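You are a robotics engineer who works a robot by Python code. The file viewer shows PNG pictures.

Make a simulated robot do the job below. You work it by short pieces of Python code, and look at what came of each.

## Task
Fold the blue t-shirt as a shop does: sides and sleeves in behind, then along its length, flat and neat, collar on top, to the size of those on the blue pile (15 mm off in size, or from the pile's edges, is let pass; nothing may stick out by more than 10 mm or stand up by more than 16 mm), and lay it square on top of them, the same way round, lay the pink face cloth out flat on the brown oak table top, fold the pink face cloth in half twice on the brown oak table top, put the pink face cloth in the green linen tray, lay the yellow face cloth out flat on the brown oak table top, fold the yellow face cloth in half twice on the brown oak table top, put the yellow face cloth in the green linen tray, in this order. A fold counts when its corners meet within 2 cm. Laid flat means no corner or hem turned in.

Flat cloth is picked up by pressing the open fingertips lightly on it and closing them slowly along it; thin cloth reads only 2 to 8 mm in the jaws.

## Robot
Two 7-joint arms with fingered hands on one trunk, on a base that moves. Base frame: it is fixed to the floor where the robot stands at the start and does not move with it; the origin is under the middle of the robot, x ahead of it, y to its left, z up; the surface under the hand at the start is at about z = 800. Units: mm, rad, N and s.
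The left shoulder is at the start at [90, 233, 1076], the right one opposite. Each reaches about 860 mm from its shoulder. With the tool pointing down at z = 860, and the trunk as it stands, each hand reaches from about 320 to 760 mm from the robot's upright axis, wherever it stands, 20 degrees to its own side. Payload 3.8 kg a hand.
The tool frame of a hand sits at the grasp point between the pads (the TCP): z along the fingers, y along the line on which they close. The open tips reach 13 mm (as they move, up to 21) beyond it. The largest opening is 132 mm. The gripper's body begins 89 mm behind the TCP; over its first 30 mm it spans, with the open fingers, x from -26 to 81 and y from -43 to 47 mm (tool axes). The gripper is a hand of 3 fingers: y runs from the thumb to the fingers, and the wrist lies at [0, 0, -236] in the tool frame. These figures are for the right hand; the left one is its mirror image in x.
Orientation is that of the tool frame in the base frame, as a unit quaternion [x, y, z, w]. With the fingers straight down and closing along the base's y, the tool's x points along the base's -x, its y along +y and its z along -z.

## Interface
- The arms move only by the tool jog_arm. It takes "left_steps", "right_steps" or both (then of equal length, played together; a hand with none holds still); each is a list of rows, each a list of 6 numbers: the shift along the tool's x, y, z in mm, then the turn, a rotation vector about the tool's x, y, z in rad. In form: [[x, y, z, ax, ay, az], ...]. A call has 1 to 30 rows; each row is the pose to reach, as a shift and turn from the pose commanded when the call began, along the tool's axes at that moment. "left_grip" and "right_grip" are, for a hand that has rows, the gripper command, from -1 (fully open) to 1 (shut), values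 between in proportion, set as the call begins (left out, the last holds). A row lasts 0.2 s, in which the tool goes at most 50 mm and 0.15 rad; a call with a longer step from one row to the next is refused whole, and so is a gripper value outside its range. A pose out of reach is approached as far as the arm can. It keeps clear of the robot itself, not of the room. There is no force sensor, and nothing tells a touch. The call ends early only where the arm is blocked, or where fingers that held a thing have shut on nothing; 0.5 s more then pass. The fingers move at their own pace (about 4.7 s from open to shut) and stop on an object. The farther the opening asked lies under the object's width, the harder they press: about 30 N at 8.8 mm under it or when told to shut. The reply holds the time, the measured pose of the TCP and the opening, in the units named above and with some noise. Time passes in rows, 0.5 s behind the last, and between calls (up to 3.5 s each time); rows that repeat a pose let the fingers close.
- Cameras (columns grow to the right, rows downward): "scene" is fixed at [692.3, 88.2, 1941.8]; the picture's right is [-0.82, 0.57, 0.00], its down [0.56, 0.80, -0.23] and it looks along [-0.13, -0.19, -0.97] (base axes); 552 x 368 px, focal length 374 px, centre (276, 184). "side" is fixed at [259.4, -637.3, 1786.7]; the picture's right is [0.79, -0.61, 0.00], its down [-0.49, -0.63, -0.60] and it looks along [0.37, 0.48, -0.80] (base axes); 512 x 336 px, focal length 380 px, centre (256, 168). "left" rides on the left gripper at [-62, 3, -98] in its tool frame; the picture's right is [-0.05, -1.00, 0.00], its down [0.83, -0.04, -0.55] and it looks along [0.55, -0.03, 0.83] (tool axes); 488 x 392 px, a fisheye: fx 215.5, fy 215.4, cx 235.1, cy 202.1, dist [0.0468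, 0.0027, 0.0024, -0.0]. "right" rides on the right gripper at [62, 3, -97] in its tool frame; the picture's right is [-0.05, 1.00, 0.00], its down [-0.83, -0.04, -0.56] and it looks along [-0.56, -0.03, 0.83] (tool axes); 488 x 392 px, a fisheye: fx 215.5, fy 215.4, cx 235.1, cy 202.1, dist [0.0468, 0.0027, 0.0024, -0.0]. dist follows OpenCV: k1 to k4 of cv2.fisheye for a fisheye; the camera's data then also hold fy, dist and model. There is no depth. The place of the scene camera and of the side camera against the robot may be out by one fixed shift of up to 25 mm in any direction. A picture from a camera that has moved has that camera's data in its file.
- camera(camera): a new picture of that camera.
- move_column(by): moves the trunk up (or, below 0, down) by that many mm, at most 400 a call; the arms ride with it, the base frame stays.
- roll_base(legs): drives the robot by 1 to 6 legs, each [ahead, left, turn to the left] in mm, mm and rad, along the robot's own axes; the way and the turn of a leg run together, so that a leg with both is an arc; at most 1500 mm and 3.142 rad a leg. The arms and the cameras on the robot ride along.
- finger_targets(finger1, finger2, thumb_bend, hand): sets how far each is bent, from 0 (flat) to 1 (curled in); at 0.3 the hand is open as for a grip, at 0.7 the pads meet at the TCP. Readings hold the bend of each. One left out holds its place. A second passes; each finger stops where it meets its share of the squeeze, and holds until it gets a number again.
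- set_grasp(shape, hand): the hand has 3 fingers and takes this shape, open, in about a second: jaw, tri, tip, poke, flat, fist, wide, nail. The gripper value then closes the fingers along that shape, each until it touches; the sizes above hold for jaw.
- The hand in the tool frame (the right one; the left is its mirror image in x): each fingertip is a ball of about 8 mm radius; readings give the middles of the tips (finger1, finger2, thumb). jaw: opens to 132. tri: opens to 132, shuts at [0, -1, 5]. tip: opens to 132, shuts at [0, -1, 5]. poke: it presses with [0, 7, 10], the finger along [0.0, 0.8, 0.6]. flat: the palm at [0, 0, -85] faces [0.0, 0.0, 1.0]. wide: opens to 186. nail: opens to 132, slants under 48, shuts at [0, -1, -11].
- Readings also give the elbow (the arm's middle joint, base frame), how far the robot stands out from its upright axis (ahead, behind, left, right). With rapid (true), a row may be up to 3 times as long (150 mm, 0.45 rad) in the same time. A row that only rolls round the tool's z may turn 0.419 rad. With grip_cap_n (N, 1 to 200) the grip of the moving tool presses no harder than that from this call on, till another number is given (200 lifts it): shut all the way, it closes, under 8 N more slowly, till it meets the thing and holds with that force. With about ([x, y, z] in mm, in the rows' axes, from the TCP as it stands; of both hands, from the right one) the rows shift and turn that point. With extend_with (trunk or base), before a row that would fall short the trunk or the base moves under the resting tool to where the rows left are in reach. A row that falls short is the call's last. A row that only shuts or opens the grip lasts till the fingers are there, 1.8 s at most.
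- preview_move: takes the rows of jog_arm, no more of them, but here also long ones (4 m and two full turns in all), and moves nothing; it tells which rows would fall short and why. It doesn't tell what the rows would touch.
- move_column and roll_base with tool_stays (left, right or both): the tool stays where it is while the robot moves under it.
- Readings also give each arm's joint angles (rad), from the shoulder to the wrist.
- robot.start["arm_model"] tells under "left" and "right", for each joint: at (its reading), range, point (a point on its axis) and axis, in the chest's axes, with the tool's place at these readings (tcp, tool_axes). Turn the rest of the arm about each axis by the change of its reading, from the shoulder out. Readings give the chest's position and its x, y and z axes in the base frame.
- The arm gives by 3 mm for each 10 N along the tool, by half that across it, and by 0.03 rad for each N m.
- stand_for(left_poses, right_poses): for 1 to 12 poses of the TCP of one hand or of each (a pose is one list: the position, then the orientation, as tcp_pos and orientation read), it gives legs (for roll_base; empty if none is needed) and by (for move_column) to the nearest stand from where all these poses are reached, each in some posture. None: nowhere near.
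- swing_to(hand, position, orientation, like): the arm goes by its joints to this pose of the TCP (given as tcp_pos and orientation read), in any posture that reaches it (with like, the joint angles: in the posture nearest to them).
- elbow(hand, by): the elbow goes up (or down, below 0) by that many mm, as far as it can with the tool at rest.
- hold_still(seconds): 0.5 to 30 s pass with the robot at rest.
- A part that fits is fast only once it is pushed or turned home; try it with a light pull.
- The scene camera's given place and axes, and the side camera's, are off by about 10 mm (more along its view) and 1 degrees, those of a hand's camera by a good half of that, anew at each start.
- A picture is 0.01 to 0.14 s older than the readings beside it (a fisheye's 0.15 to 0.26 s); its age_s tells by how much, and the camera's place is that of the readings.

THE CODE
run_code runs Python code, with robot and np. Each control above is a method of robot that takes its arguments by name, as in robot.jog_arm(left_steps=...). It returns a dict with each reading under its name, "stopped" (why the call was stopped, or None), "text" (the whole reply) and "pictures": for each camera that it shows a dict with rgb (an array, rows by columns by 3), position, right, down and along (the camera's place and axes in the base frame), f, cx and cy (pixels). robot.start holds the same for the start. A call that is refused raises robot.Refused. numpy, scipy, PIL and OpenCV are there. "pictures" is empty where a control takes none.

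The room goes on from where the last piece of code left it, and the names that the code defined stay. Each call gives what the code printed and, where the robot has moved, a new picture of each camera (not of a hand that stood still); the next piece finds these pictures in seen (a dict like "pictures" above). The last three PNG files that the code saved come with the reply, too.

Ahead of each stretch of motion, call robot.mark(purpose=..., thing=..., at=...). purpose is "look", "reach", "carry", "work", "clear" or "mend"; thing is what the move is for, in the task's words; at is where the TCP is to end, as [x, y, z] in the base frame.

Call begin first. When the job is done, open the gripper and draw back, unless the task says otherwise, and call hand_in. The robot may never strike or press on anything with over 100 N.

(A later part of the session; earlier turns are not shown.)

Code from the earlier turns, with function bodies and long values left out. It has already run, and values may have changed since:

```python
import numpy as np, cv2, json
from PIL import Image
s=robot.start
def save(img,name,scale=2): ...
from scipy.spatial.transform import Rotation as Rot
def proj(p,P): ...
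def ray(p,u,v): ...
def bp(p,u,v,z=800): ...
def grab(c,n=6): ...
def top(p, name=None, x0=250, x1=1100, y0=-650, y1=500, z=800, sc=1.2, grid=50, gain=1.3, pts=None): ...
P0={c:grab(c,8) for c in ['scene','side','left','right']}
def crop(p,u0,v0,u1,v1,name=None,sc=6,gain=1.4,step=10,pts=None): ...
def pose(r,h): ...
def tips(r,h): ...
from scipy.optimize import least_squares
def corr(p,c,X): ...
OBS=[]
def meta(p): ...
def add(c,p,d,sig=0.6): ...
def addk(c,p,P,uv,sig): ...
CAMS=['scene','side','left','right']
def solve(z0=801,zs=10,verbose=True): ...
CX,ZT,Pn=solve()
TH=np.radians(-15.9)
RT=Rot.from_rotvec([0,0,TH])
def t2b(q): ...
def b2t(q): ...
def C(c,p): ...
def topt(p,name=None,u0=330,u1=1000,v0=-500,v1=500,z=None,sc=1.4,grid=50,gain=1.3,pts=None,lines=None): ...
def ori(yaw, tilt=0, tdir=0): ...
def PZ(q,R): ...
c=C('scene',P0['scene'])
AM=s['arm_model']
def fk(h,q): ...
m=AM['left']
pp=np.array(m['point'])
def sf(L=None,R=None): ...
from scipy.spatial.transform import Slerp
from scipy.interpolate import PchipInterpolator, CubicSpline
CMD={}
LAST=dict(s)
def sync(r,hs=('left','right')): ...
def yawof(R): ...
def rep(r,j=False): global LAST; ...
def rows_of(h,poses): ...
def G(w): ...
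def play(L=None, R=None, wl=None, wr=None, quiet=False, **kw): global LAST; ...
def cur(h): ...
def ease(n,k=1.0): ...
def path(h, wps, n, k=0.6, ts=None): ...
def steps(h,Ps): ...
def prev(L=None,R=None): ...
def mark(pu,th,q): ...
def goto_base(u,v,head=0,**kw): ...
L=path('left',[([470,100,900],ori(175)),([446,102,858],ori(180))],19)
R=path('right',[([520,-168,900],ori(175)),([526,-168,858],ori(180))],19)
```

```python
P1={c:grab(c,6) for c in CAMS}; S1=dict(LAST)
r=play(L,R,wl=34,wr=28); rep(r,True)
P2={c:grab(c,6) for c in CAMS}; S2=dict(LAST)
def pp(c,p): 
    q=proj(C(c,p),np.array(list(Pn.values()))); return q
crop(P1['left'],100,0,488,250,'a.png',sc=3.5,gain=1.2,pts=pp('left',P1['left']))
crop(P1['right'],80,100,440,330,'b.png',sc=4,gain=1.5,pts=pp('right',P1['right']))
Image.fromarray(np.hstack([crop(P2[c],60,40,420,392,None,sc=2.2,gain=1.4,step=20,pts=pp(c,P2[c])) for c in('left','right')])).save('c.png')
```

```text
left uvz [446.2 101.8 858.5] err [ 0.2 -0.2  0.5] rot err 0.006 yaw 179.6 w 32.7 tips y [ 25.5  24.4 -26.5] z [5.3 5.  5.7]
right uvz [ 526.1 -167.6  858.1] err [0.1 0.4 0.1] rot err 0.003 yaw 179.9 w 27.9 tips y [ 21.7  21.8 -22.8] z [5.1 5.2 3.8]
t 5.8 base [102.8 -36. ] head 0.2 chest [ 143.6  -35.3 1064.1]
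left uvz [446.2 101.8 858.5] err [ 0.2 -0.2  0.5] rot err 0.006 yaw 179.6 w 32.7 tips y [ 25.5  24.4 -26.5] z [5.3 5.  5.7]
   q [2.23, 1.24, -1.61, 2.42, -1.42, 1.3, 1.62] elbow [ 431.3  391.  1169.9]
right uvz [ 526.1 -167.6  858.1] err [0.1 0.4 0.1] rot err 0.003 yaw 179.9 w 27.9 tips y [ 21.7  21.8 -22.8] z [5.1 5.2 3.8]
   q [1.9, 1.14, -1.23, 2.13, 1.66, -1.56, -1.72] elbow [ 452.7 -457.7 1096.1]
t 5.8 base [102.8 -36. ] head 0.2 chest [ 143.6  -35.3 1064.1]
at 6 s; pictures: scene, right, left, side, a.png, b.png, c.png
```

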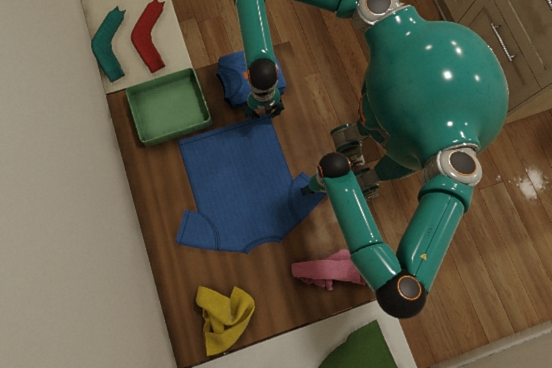

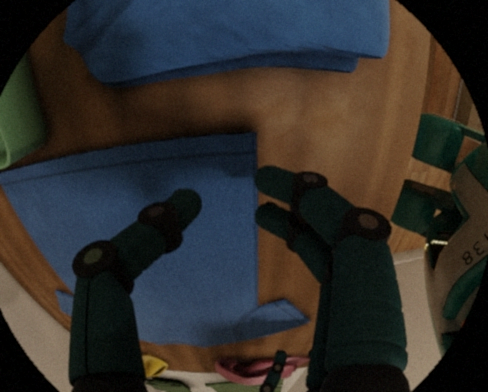

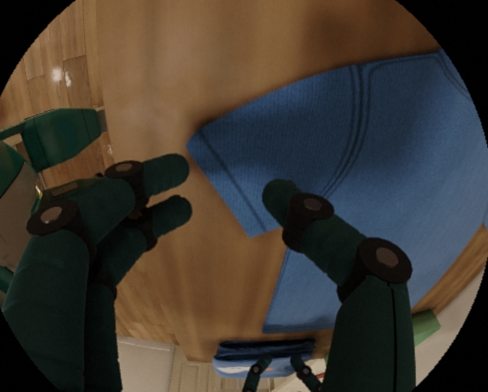

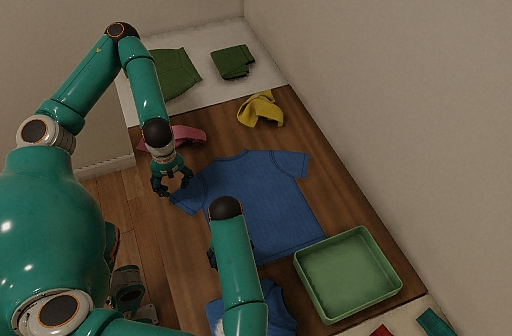

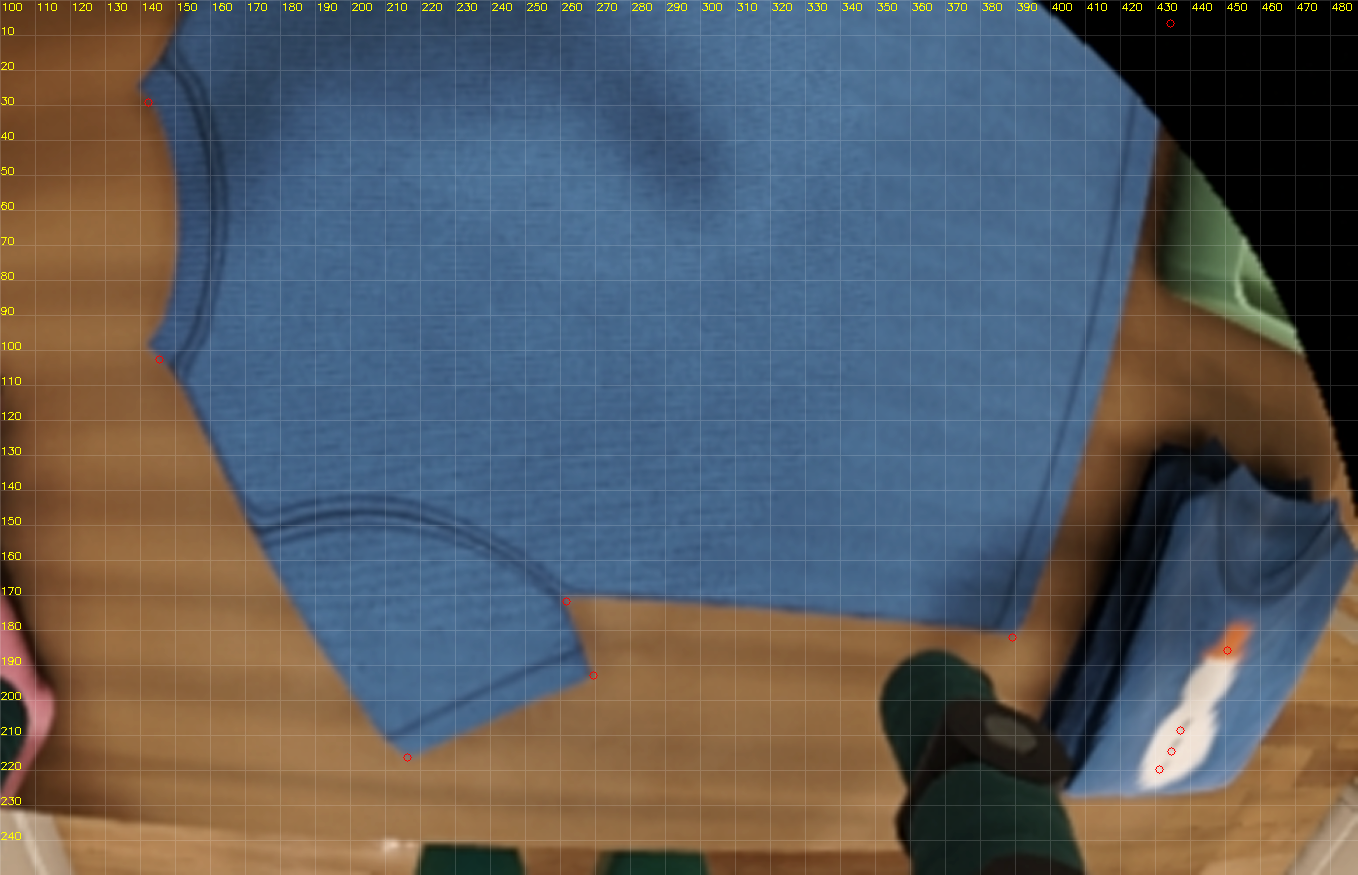

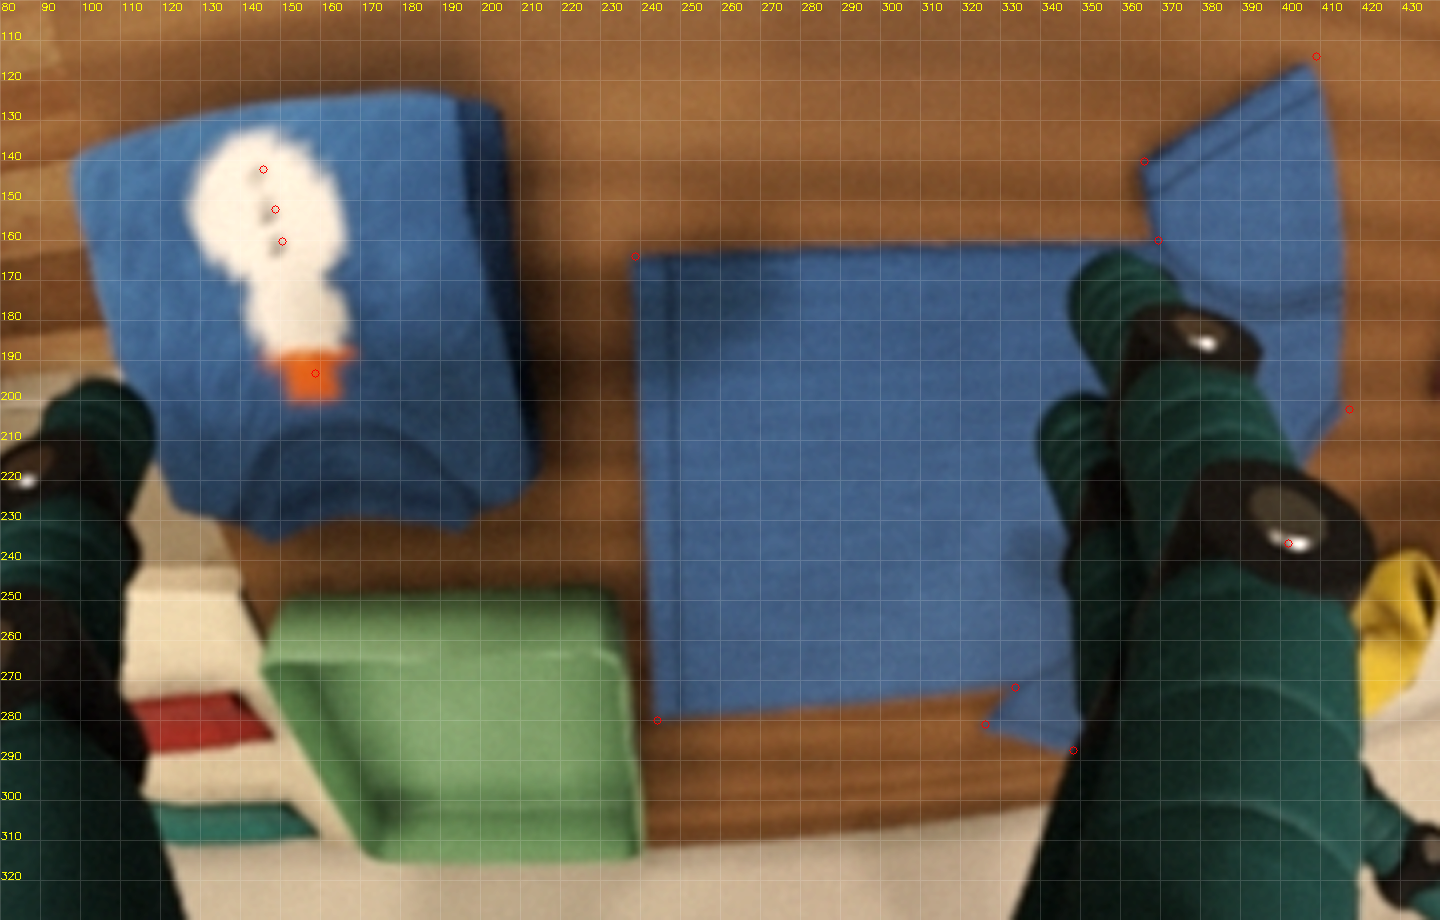

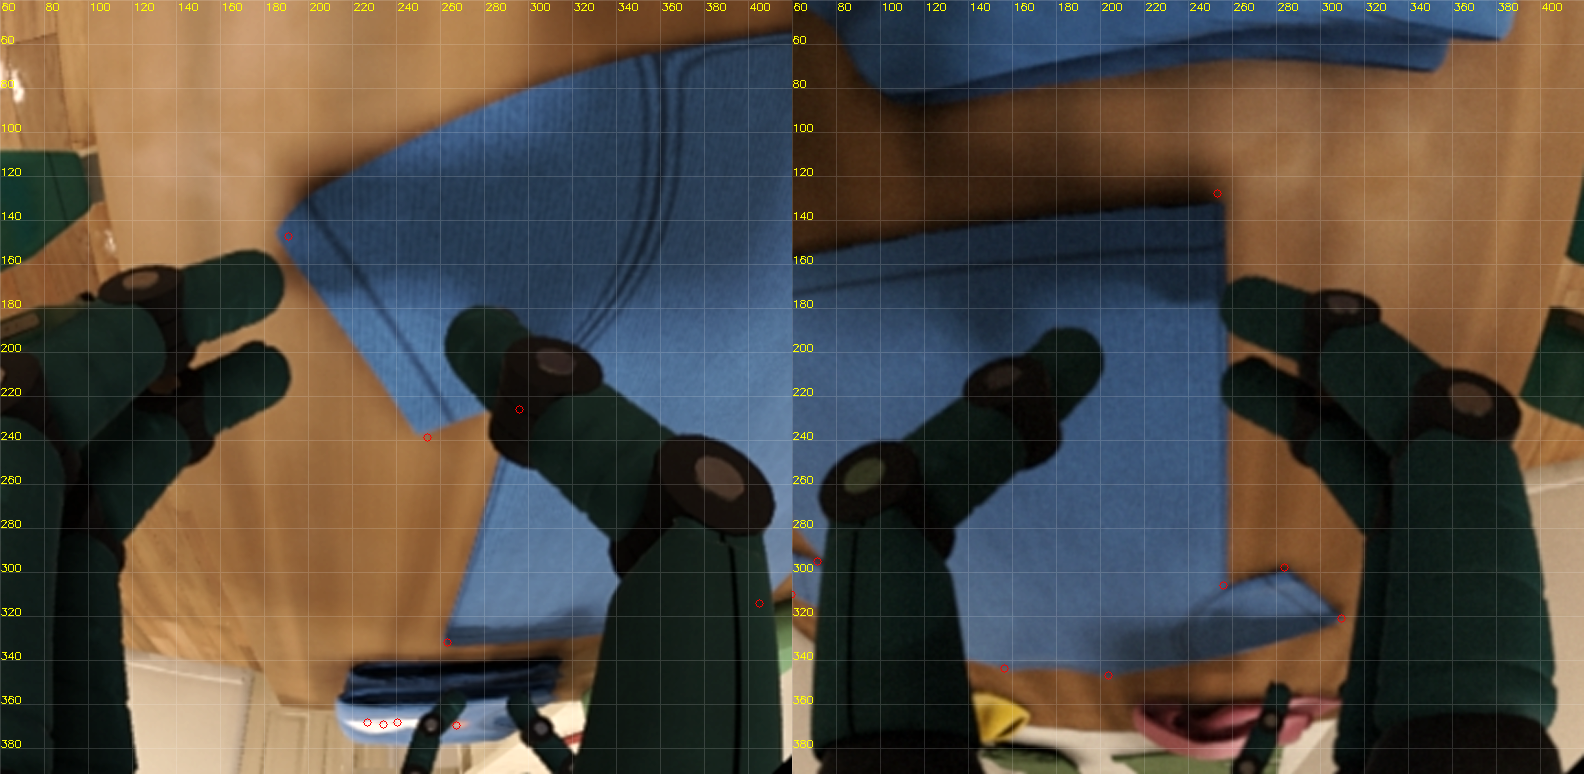

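```python
add('left',P1['left'],dict(coF=(139.3,24.6),coN=(142.2,98.5),suN=(215.2,217.2),slN=(269.2,193.2),apN=(261,170),hemN=(391.5,181),_hat=(451.5,183)),1.0)
add('right',P1['right'],dict(hemN=(237.3,164),hemF=(243,280),apN=(369.3,160),slN=(364.5,139.5),suN=(408.3,114.8),coN=(415,201),slF=(325.5,282.5),apF=(333,271),_hat=(158,193.5),_b1=(149.2,162),_b2=(146.8,153.5),_b3=(143.7,143.7)),1.0)
for h in('left','right'):
    print(h,proj(P2[h],tips(S2,h)),proj(C(h,P2[h]),tips(S2,h)))
crop(P2['left'],140,100,330,260,'a.png',sc=7,gain=2,pts=proj(C('left',P2['left']),tips(S2,'left')))
crop(P2['right'],140,100,330,260,'b.png',sc=7,gain=2.5,pts=proj(C('right',P2['right']),tips(S2,'right')));
```

```text
left [[190.2 170.9]
 [194.3 209. ]
 [283.  194.6]] [[181.  169.2]
 [186.3 209.2]
 [279.2 194.3]]
right [[273.5 172.2]
 [271.9 210. ]
 [193.3 196.9]] [[268.  169.2]
 [267.1 207.8]
 [187.5 194.9]]
at 6 s; pictures: a.png, b.png
```

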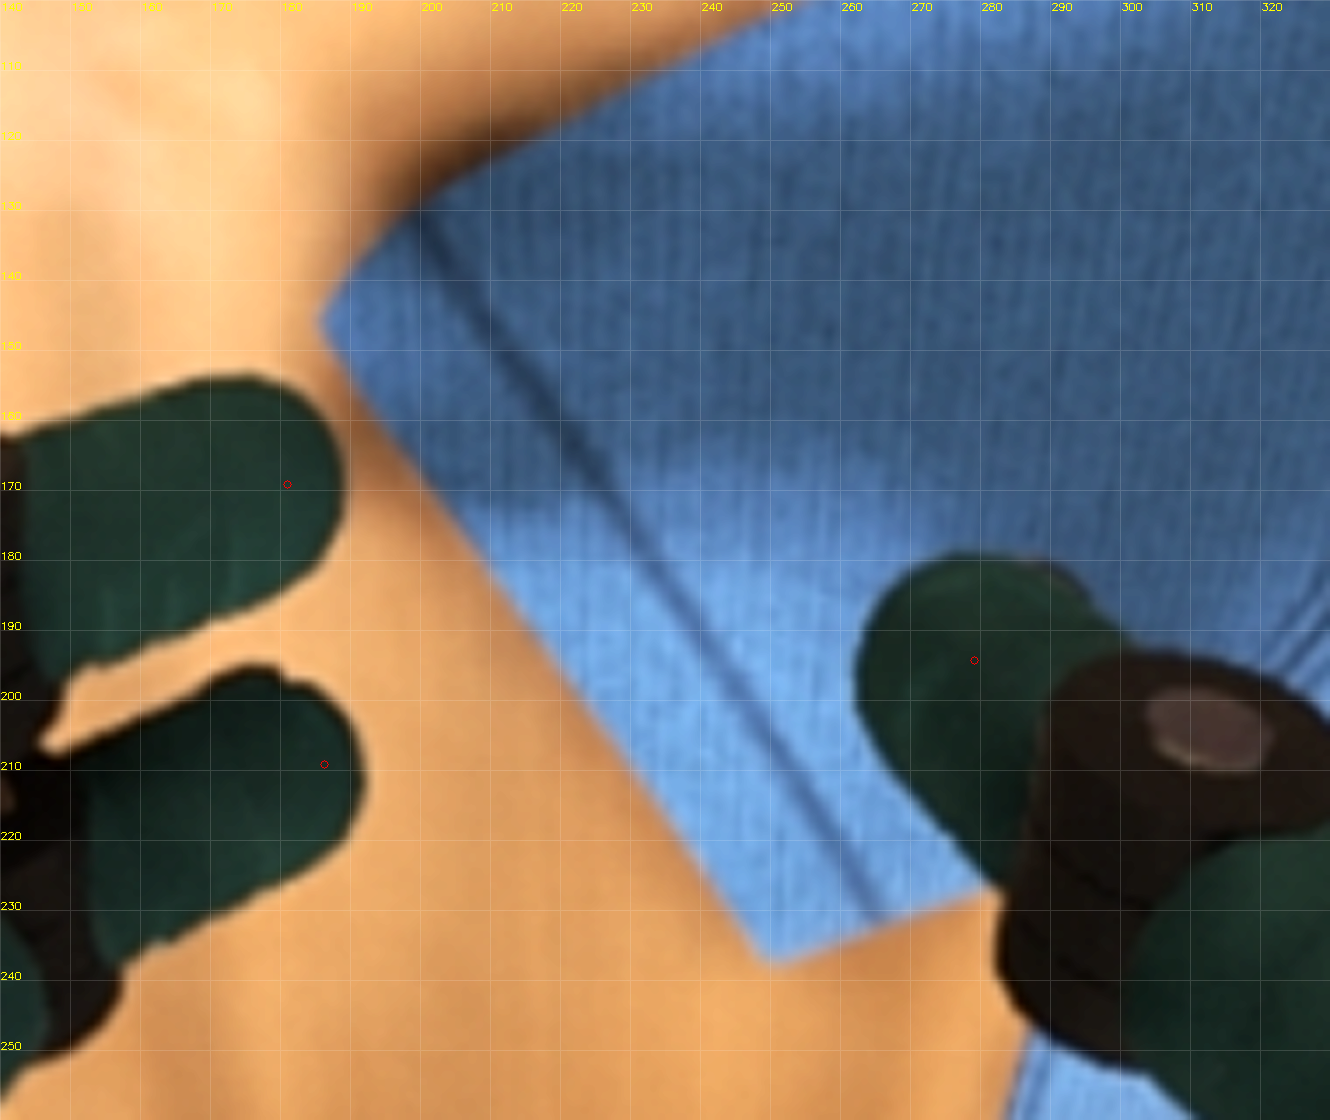

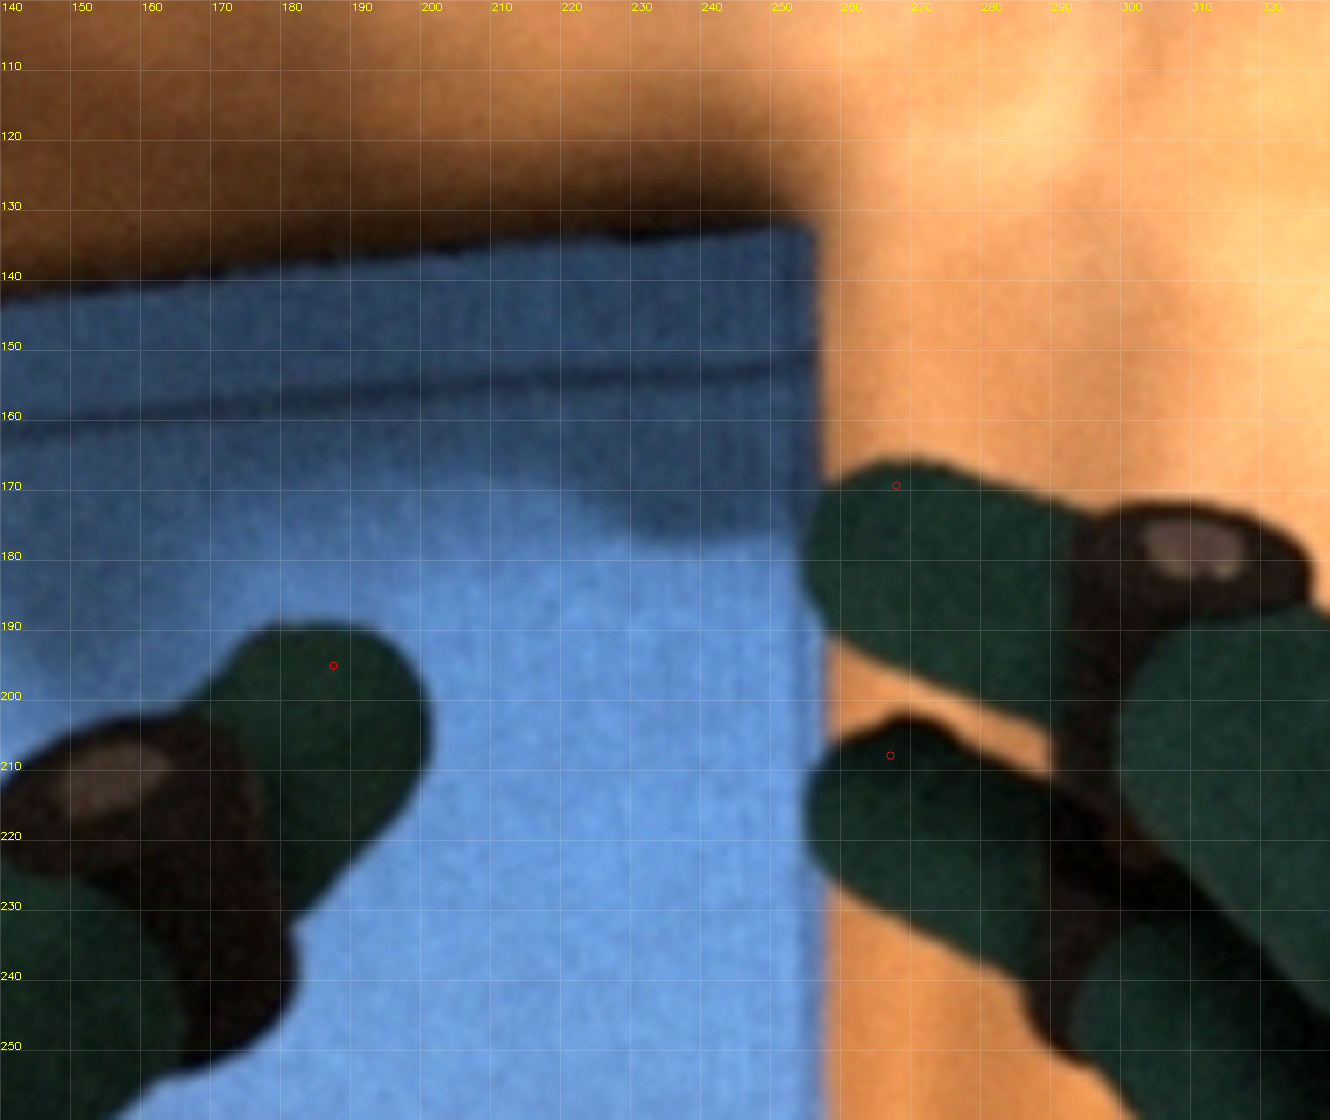

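```python
add('left',P2['left'],dict(suN=(185.5,146),slN=(249.5,238),hemN=(262,333)),1.0)
add('right',P2['right'],dict(hemN=(256.5,132),slN=(286,299),suN=(310,322)),1.0)
for h,uvs in(('left',[(173.5,169.5),(178.5,209),(278,194.5)]),('right',[(269,180),(268,216),(186.5,203.5)])):
    for P_,uv in zip(tips(S2,h),uvs): addk(h,P2[h],P_,uv,1.5)
for P_,uv in zip(tips(S1,'right'),[(358.8,174.5),(349.5,209.3),(106.3,207)]): addk('right',P1['right'],P_,uv,2)
addk('left',P1['left'],tips(S1,'left')[2],(367.1,201.4),2)
def solve(z0=801,zs=10,verbose=True):
    names=sorted({o[2] for o in OBS if isinstance(o[2],str)})
    key=lambda o:(o[0],)+tuple(np.round(o[1]['position']/3))
    shots=sorted({key(o) for o in OBS if o[0] in('left','right') and isinstance(o[2],str)})
    init=[]
    for n in names:
        o=[o for o in OBS if isinstance(o[2],str) and o[2]==n][0]
        q=bp(o[1],*o[3],z=800); init+=list(q if n[0]=='_' else q[:2])
    def unpack(x):
        X={c:x[6*i:6*i+6]*[1,1,1,.001,.001,.001] for i,c in enumerate(CAMS)}; z=x[24]; k=25; Pn={}
        for n in names:
            if n[0]=='_': Pn[n]=x[k:k+3];k+=3
            else: Pn[n]=np.array([x[k],x[k+1],z]);k+=2
        return X,z,Pn,{sh:x[k+6*i:k+6*i+6] for i,sh in enumerate(shots)}
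    def res(x):
        X,z,Pn,SH=unpack(x); r=[]; cache={}
        for o in OBS:
            c,p,n,uv,sg=o; w=isinstance(n,str) and c in('left','right'); kk=(key(o),w)
            if kk not in cache:
                cache[kk]=corr(p,c,{c:X[c]+(SH[key(o)]*[1,1,1,.001,.001,.001] if w else 0)})
            r+=list((proj(cache[kk],Pn[n] if isinstance(n,str) else n)-uv)/sg)
        for c in CAMS:
            sp,sr=(15,0.015) if c in('scene','side') else (4,0.008)
            r+=list(X[c][:3]/sp)+list(X[c][3:]/sr)
        for v in SH.values(): r+=list(v/[2,2,2,4,4,4])
        r.append((z-z0)/zs); return np.array(r)
    o=least_squares(res,np.r_[np.zeros(24),z0,init,np.zeros(6*len(shots))])
    X,z,Pn,SH=unpack(o.x)
    if verbose:
        cov=np.linalg.inv(o.jac.T@o.jac)
        print('cost',o.cost,len(o.fun),'z',z,np.sqrt(cov[24,24]))
        for c in CAMS: print(c,X[c]*[1,1,1,1000,1000,1000])
        for k,v in SH.items(): print(k[0],v)
        for ob,r in zip(OBS,o.fun[:2*len(OBS)].reshape(-1,2)):
            if np.abs(r).max()>1.7: print(ob[0],ob[2],r.round(1))
    return X,z,Pn
CX,ZT,Pn=solve()
for n,v in Pn.items(): print(n,b2t(v).round(1))
def bt(c,p,u,v,z=None): return b2t(bp(C(c,p),u,v,ZT if z is None else z))
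print(bt('left',P2['left'],185.5,146),bt('left',P2['left'],249.5,238),bt('right',P2['right'],256.5,132))
```

```text
cost 45.276121973252714 237 z 803.2795606112226 1.6383891020139245
scene [-15.3   3.9  27.6  -9.6  14.3  -8.5]
side [ 26.4   4.8  -0.3 -11.7  -5.4  -3.9]
left [ 5.6 -0.7 14.5  0.  -3.5 -1.4]
right [ 2.6 -3.2  2.7  1.9  5.1  7.3]
left [ 0.1 -0.  -1.3 -0.4 -0.5  1.2]
left [ 0.6 -0.6  0.3  0.9  0.1 -0.9]
left [-0.6  0.8  1.9 -0.4 -0.1  0.7]
right [-0.4  1.   0.3  0.  -1.1 -0.2]
right [ 0.2  0.1 -0.  -0.8  1.1  2.3]
right [-0.9 -0.7  0.1  0.8 -0.8 -0.3]
left [ 567.5 -150.5 1001.5] [-2.  -1.1]
_b1 [ 477.6 -321.5  832.9]
_b2 [ 464.4 -321.   834.2]
_b3 [ 449.6 -323.2  832.2]
_hat [ 532.3 -319.6  835.8]
apF [805.7  38.  803.3]
apN [504.2  41.1 803.3]
coF [704.6 209.  803.3]
coN [605.  209.3 803.3]
hemF [ 804.6 -191.5  803.3]
hemN [ 506.5 -191.4  803.3]
slF [843.6  26.  803.3]
slN [467.2  24.5 803.3]
suF [893.8 109.4 803.3]
suN [415.5 108.7 803.3]
[415.9 108.  803.3] [466.6  25.5 803.3] [ 505.4 -190.5  803.3]
at 6 s; pictures: none, as the robot has not moved
```

```python
mark('reach','blue t-shirt',[455,100,814])
r=play(path('left',[([455,100,818],None)],5),path('right',[([527,-170,818],None)],5))
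r=play(path('left',[([455,100,814],None)],2),path('right',[([527,-170,814],None)],2))
def hands(name='h.png',n=4,box=(110,80,360,300),sc=3.2):
    global PH
    PH={c:grab(c,n) for c in('left','right')}
    Image.fromarray(np.hstack([crop(PH[c],*box,None,sc=sc,gain=2,step=0) for c in('left','right')])).save(name)
hands()
print(r['left_bend'],r['right_bend'])
```

```text
left uvz [454.6 100.  817.9] err [-0.4 -0.  -0.1] rot err 0.006 yaw 179.6 w 32.7 tips y [ 25.5  24.4 -26.5] z [5.3 5.  5.7]
right uvz [ 526.9 -169.8  818.1] err [-0.1  0.2  0.1] rot err 0.004 yaw 179.8 w 27.9 tips y [ 21.7  21.8 -22.8] z [5.1 5.2 3.8]
t 7.3 base [102.8 -36. ] head 0.2 chest [ 143.5  -35.2 1064.1]
left uvz [454.3  99.8 815.4] err [-0.7 -0.2  1.4] rot err 0.006 yaw 179.6 w 33.1 tips y [ 25.5  24.4 -26.5] z [5.3 5.  5.7]
right uvz [ 526.5 -169.8  814.2] err [-0.5  0.2  0.2] rot err 0.004 yaw 179.8 w 28.1 tips y [ 21.7  21.8 -22.8] z [5.1 5.2 3.8]
t 8.1 base [102.8 -36. ] head 0.2 chest [ 143.4  -35.3 1064.1]
[0.6, 0.6, 0.6] [0.62, 0.62, 0.62]
at 8 s; pictures: scene, right, left, side, h.png
```

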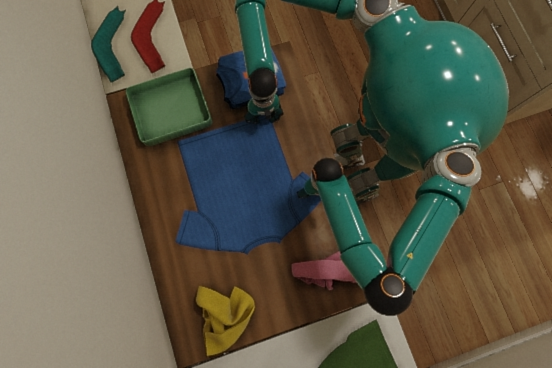

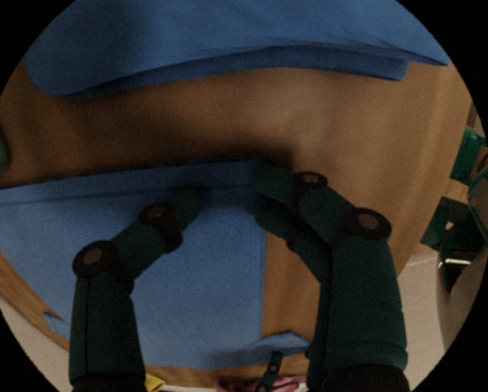

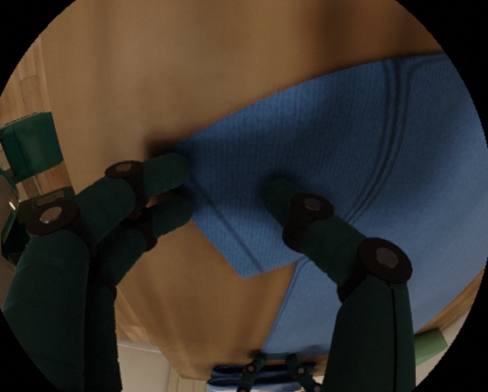

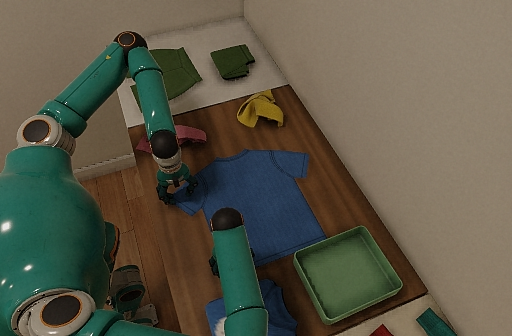

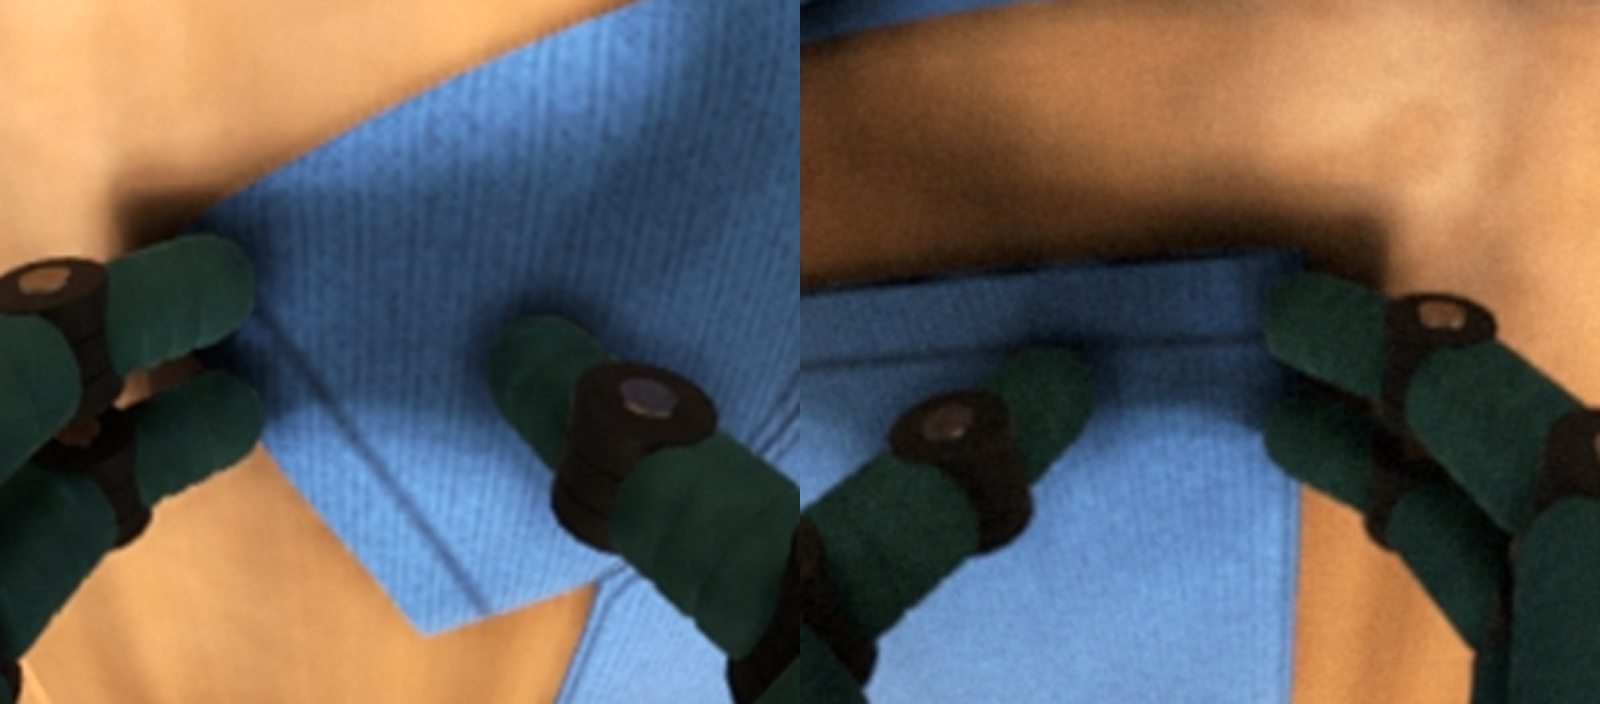

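```python
r=play(path('left',[([455,100,813.5],None)],1),path('right',[([527,-170,811.5],None)],1))
def hold(Ps,n): return Ps+[Ps[-1]]*n
mark('work','blue t-shirt',[468,100,813.5])
r=play(hold(path('left',[([468,100,813.5],None)],5,k=0),3),hold(path('right',[([538,-170,811.5],None)],4,k=0),4),wl=0,wr=0)
hands()
```

```text
left uvz [454.8  99.8 815.2] err [-0.2 -0.2  1.7] rot err 0.008 yaw 179.6 w 35.3 tips y [ 25.5  24.4 -25.9] z [5.3 5.  3. ]
right uvz [ 526.6 -169.5  812.9] err [-0.4  0.5  1.4] rot err 0.003 yaw 179.8 w 28.1 tips y [ 21.7  21.8 -22.8] z [5.1 5.2 3.8]
t 8.8 base [102.8 -36. ] head 0.2 chest [ 143.   -35.4 1064. ]
left uvz [468.   99.3 816.4] err [-0.  -0.7  2.9] rot err 0.008 yaw 179.6 w 0.0 tips y [ 6.4  5.2 -8. ] z [6.5 6.  5.1]
right uvz [ 537.5 -169.3  813.6] err [-0.5  0.7  2.1] rot err 0.003 yaw 179.9 w 0.0 tips y [ 4.4  3.3 -7.2] z [6.  4.8 4.4]
t 10.9 base [102.8 -36. ] head 0.2 chest [ 143.2  -35.4 1062.8]
at 11 s; pictures: scene, right, left, side, h.png
```

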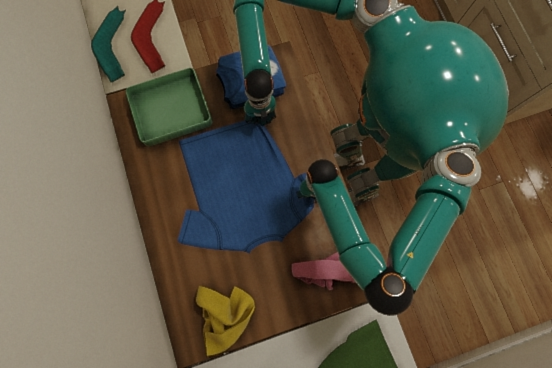

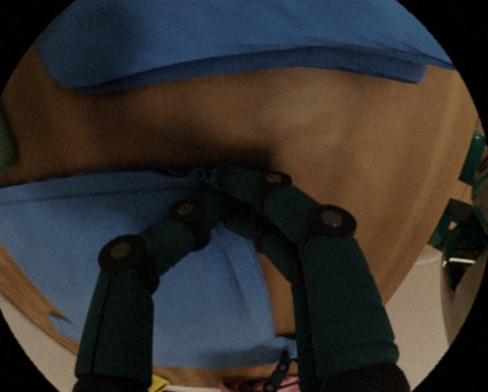

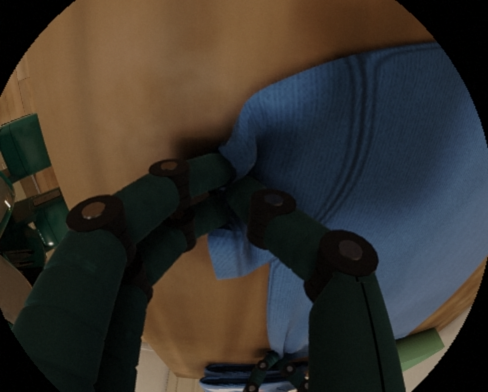

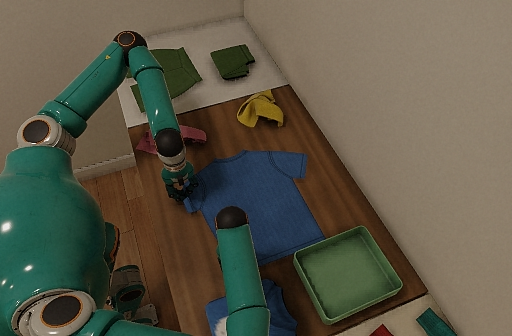

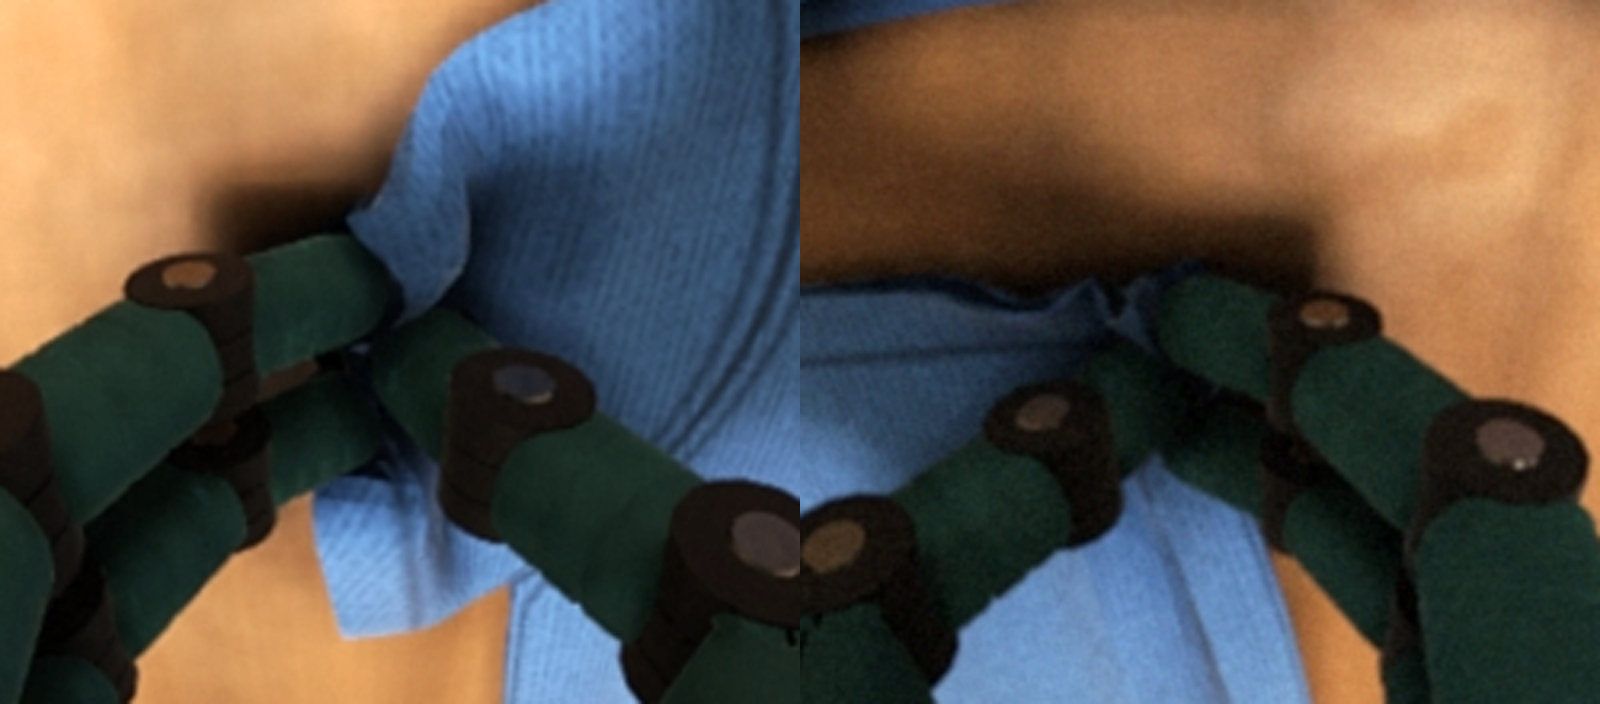

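```python
OUT=[b2t(Pn[n]) for n in['hemN','apN','slN','suN','coN','coF','suF','slF','apF','hemF','hemN']]
def tops(name='t.png',cams=('scene','side'),n=5,box=(380,930,-260,260),sc=1.5,z=None,lines=None,pts=None,gain=1.5):
    global PT
    PT={c:grab(c,n) for c in cams}
    Image.fromarray(np.hstack([topt(C(c,PT[c]),None,*box,z=z,sc=sc,lines=lines,pts=pts,gain=gain) for c in cams])).save(name)
tops('t0.png',lines=[OUT])
mark('work','blue t-shirt',[680,100,825])
r=play(path('left',[([490,100,850],None)],4),path('right',[([546,-170,830],None)],4))
hands(box=(60,40,420,392),sc=2.2); tops(lines=[OUT])
```

```text
left uvz [489.7 100.7 850.6] err [-0.3  0.7  0.6] rot err 0.006 yaw 179.6 w 0.0 tips y [ 4.9  5.7 -7. ] z [5.6 6.  5.1]
right uvz [ 545.9 -169.7  830.4] err [-0.1  0.3  0.4] rot err 0.003 yaw 179.9 w 0.0 tips y [ 4.4  3.3 -7.2] z [6.  4.8 4.4]
t 12.3 base [102.8 -36. ] head 0.2 chest [ 143.6  -35.3 1063.2]
at 12 s; pictures: scene, right, left, side, t0.png, h.png, t.png
```

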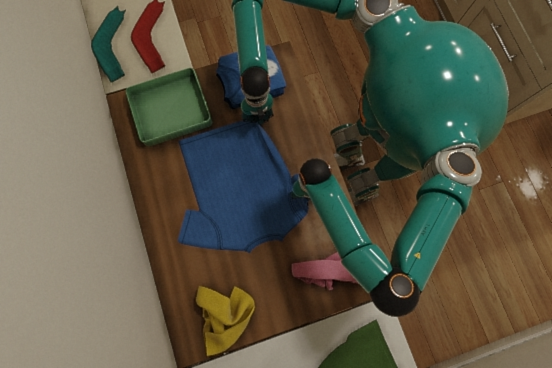

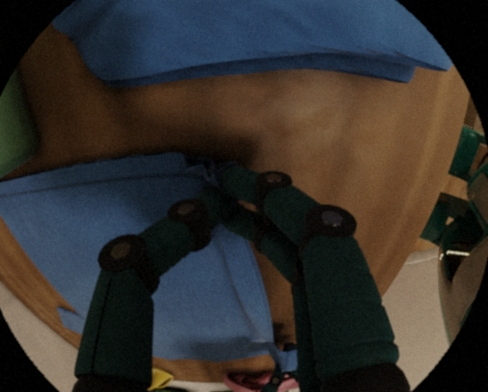

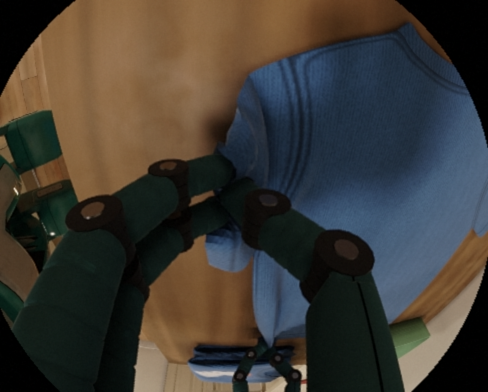

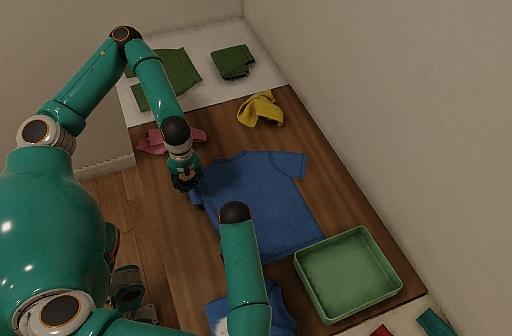

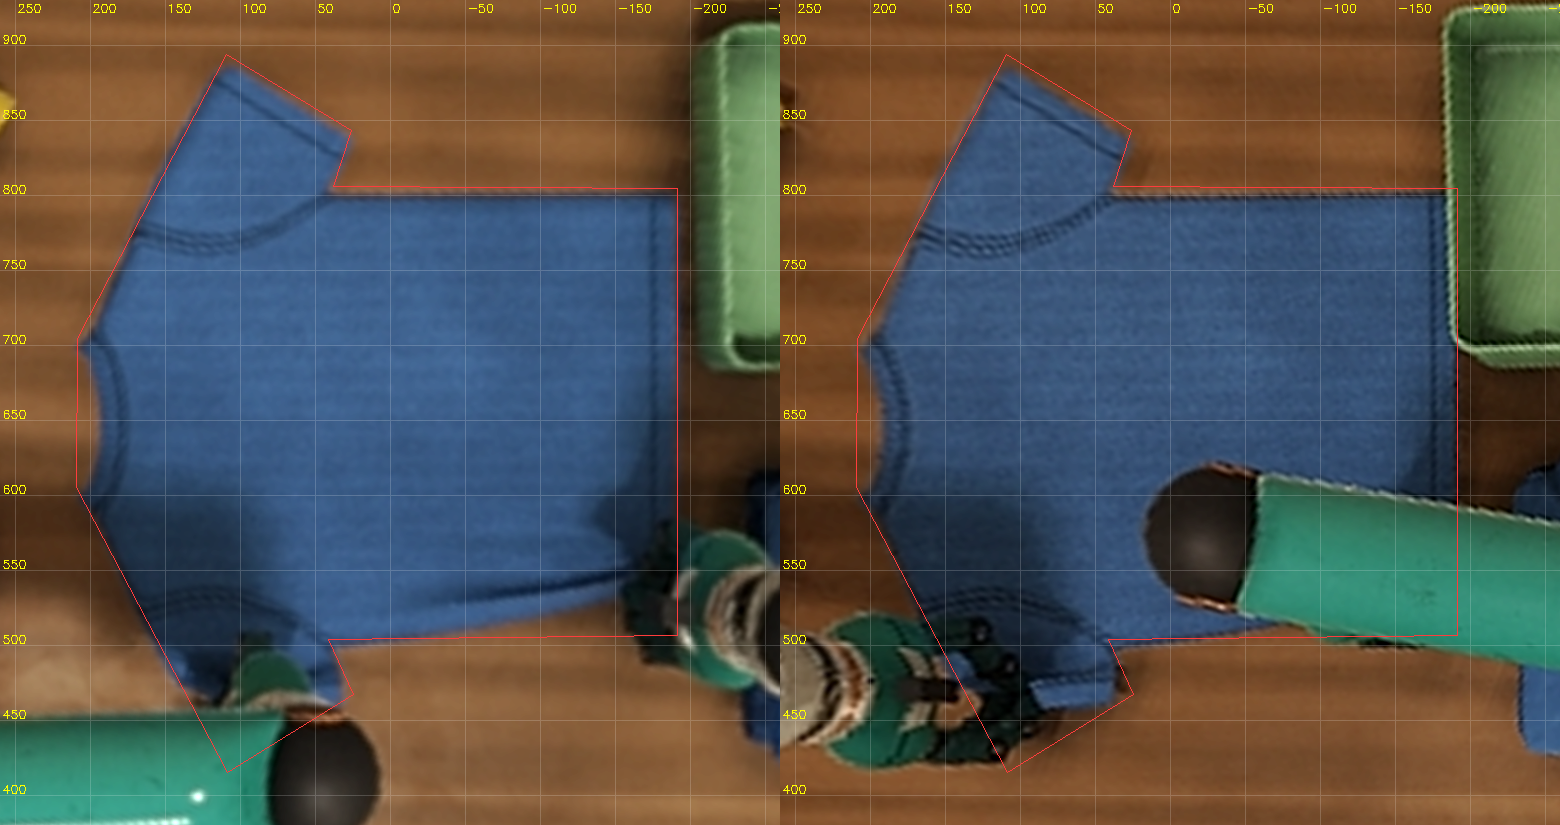

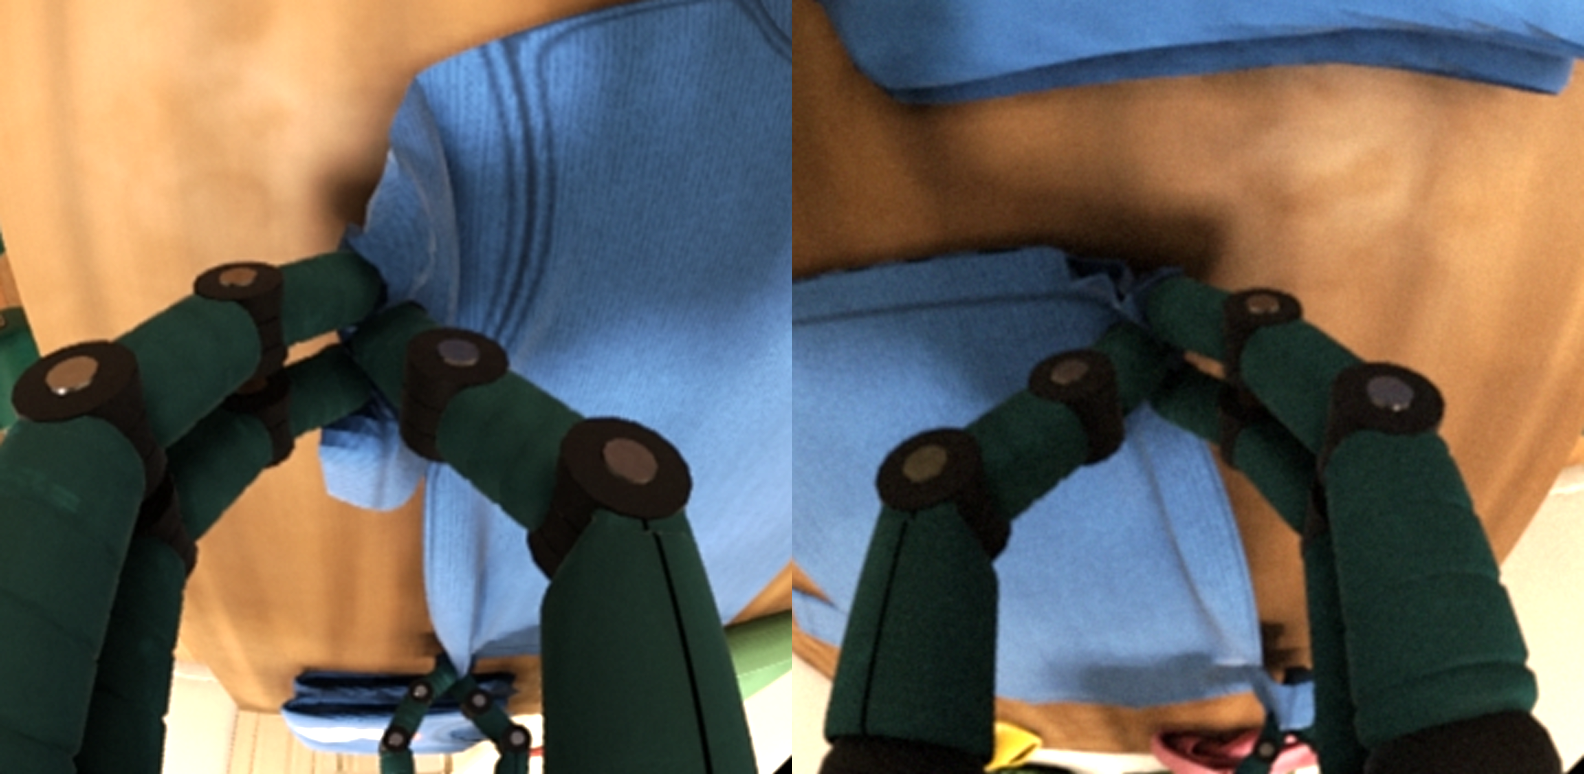

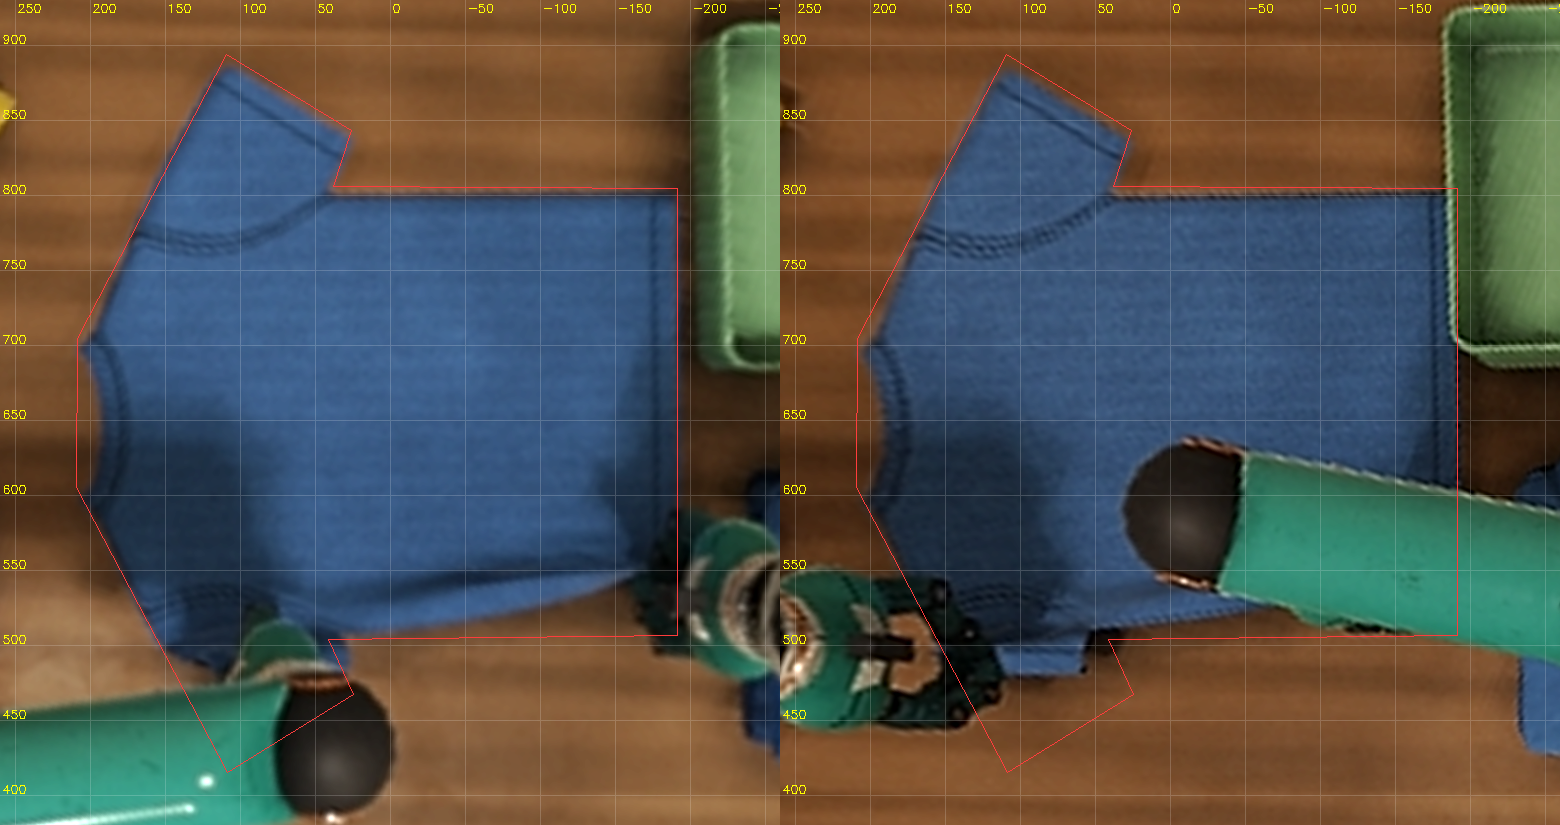

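```python
L=path('left',[([530,100,882],None),([575,100,893],None),([625,100,866],ori(180,8,180)),([660,100,828],ori(180,15,180))],14,ts=[0,1,2,3,4])
R=path('right',[([556,-170,836],None),([570,-170,839],None),([584,-170,833],ori(180,8,180)),([593,-170,824],ori(180,15,180))],14,ts=[0,1,2,3,4])
r=play(L,R)
OUT1=[q+[-5,0,0] for q in OUT]
hands(box=(60,40,420,392),sc=2.2); tops(lines=[OUT1,[(568,-200),(568,220)]])
```

```text
left uvz [659.9  99.6 828.2] err [-0.1 -0.4  0.2] rot err 0.006 yaw 179.7 w 0.0 tips y [ 5.7  4.1 -7. ] z [6.7 6.1 5.1]
right uvz [ 592.2 -169.9  823.9] err [-0.8  0.1 -0.1] rot err 0.004 yaw 179.8 w 0.0 tips y [ 4.4  3.3 -7.2] z [6.  4.8 4.4]
t 15.6 base [102.8 -36. ] head 0.2 chest [ 143.8  -35.3 1063.5]
at 16 s; pictures: scene, right, left, side, h.png, t.png
```

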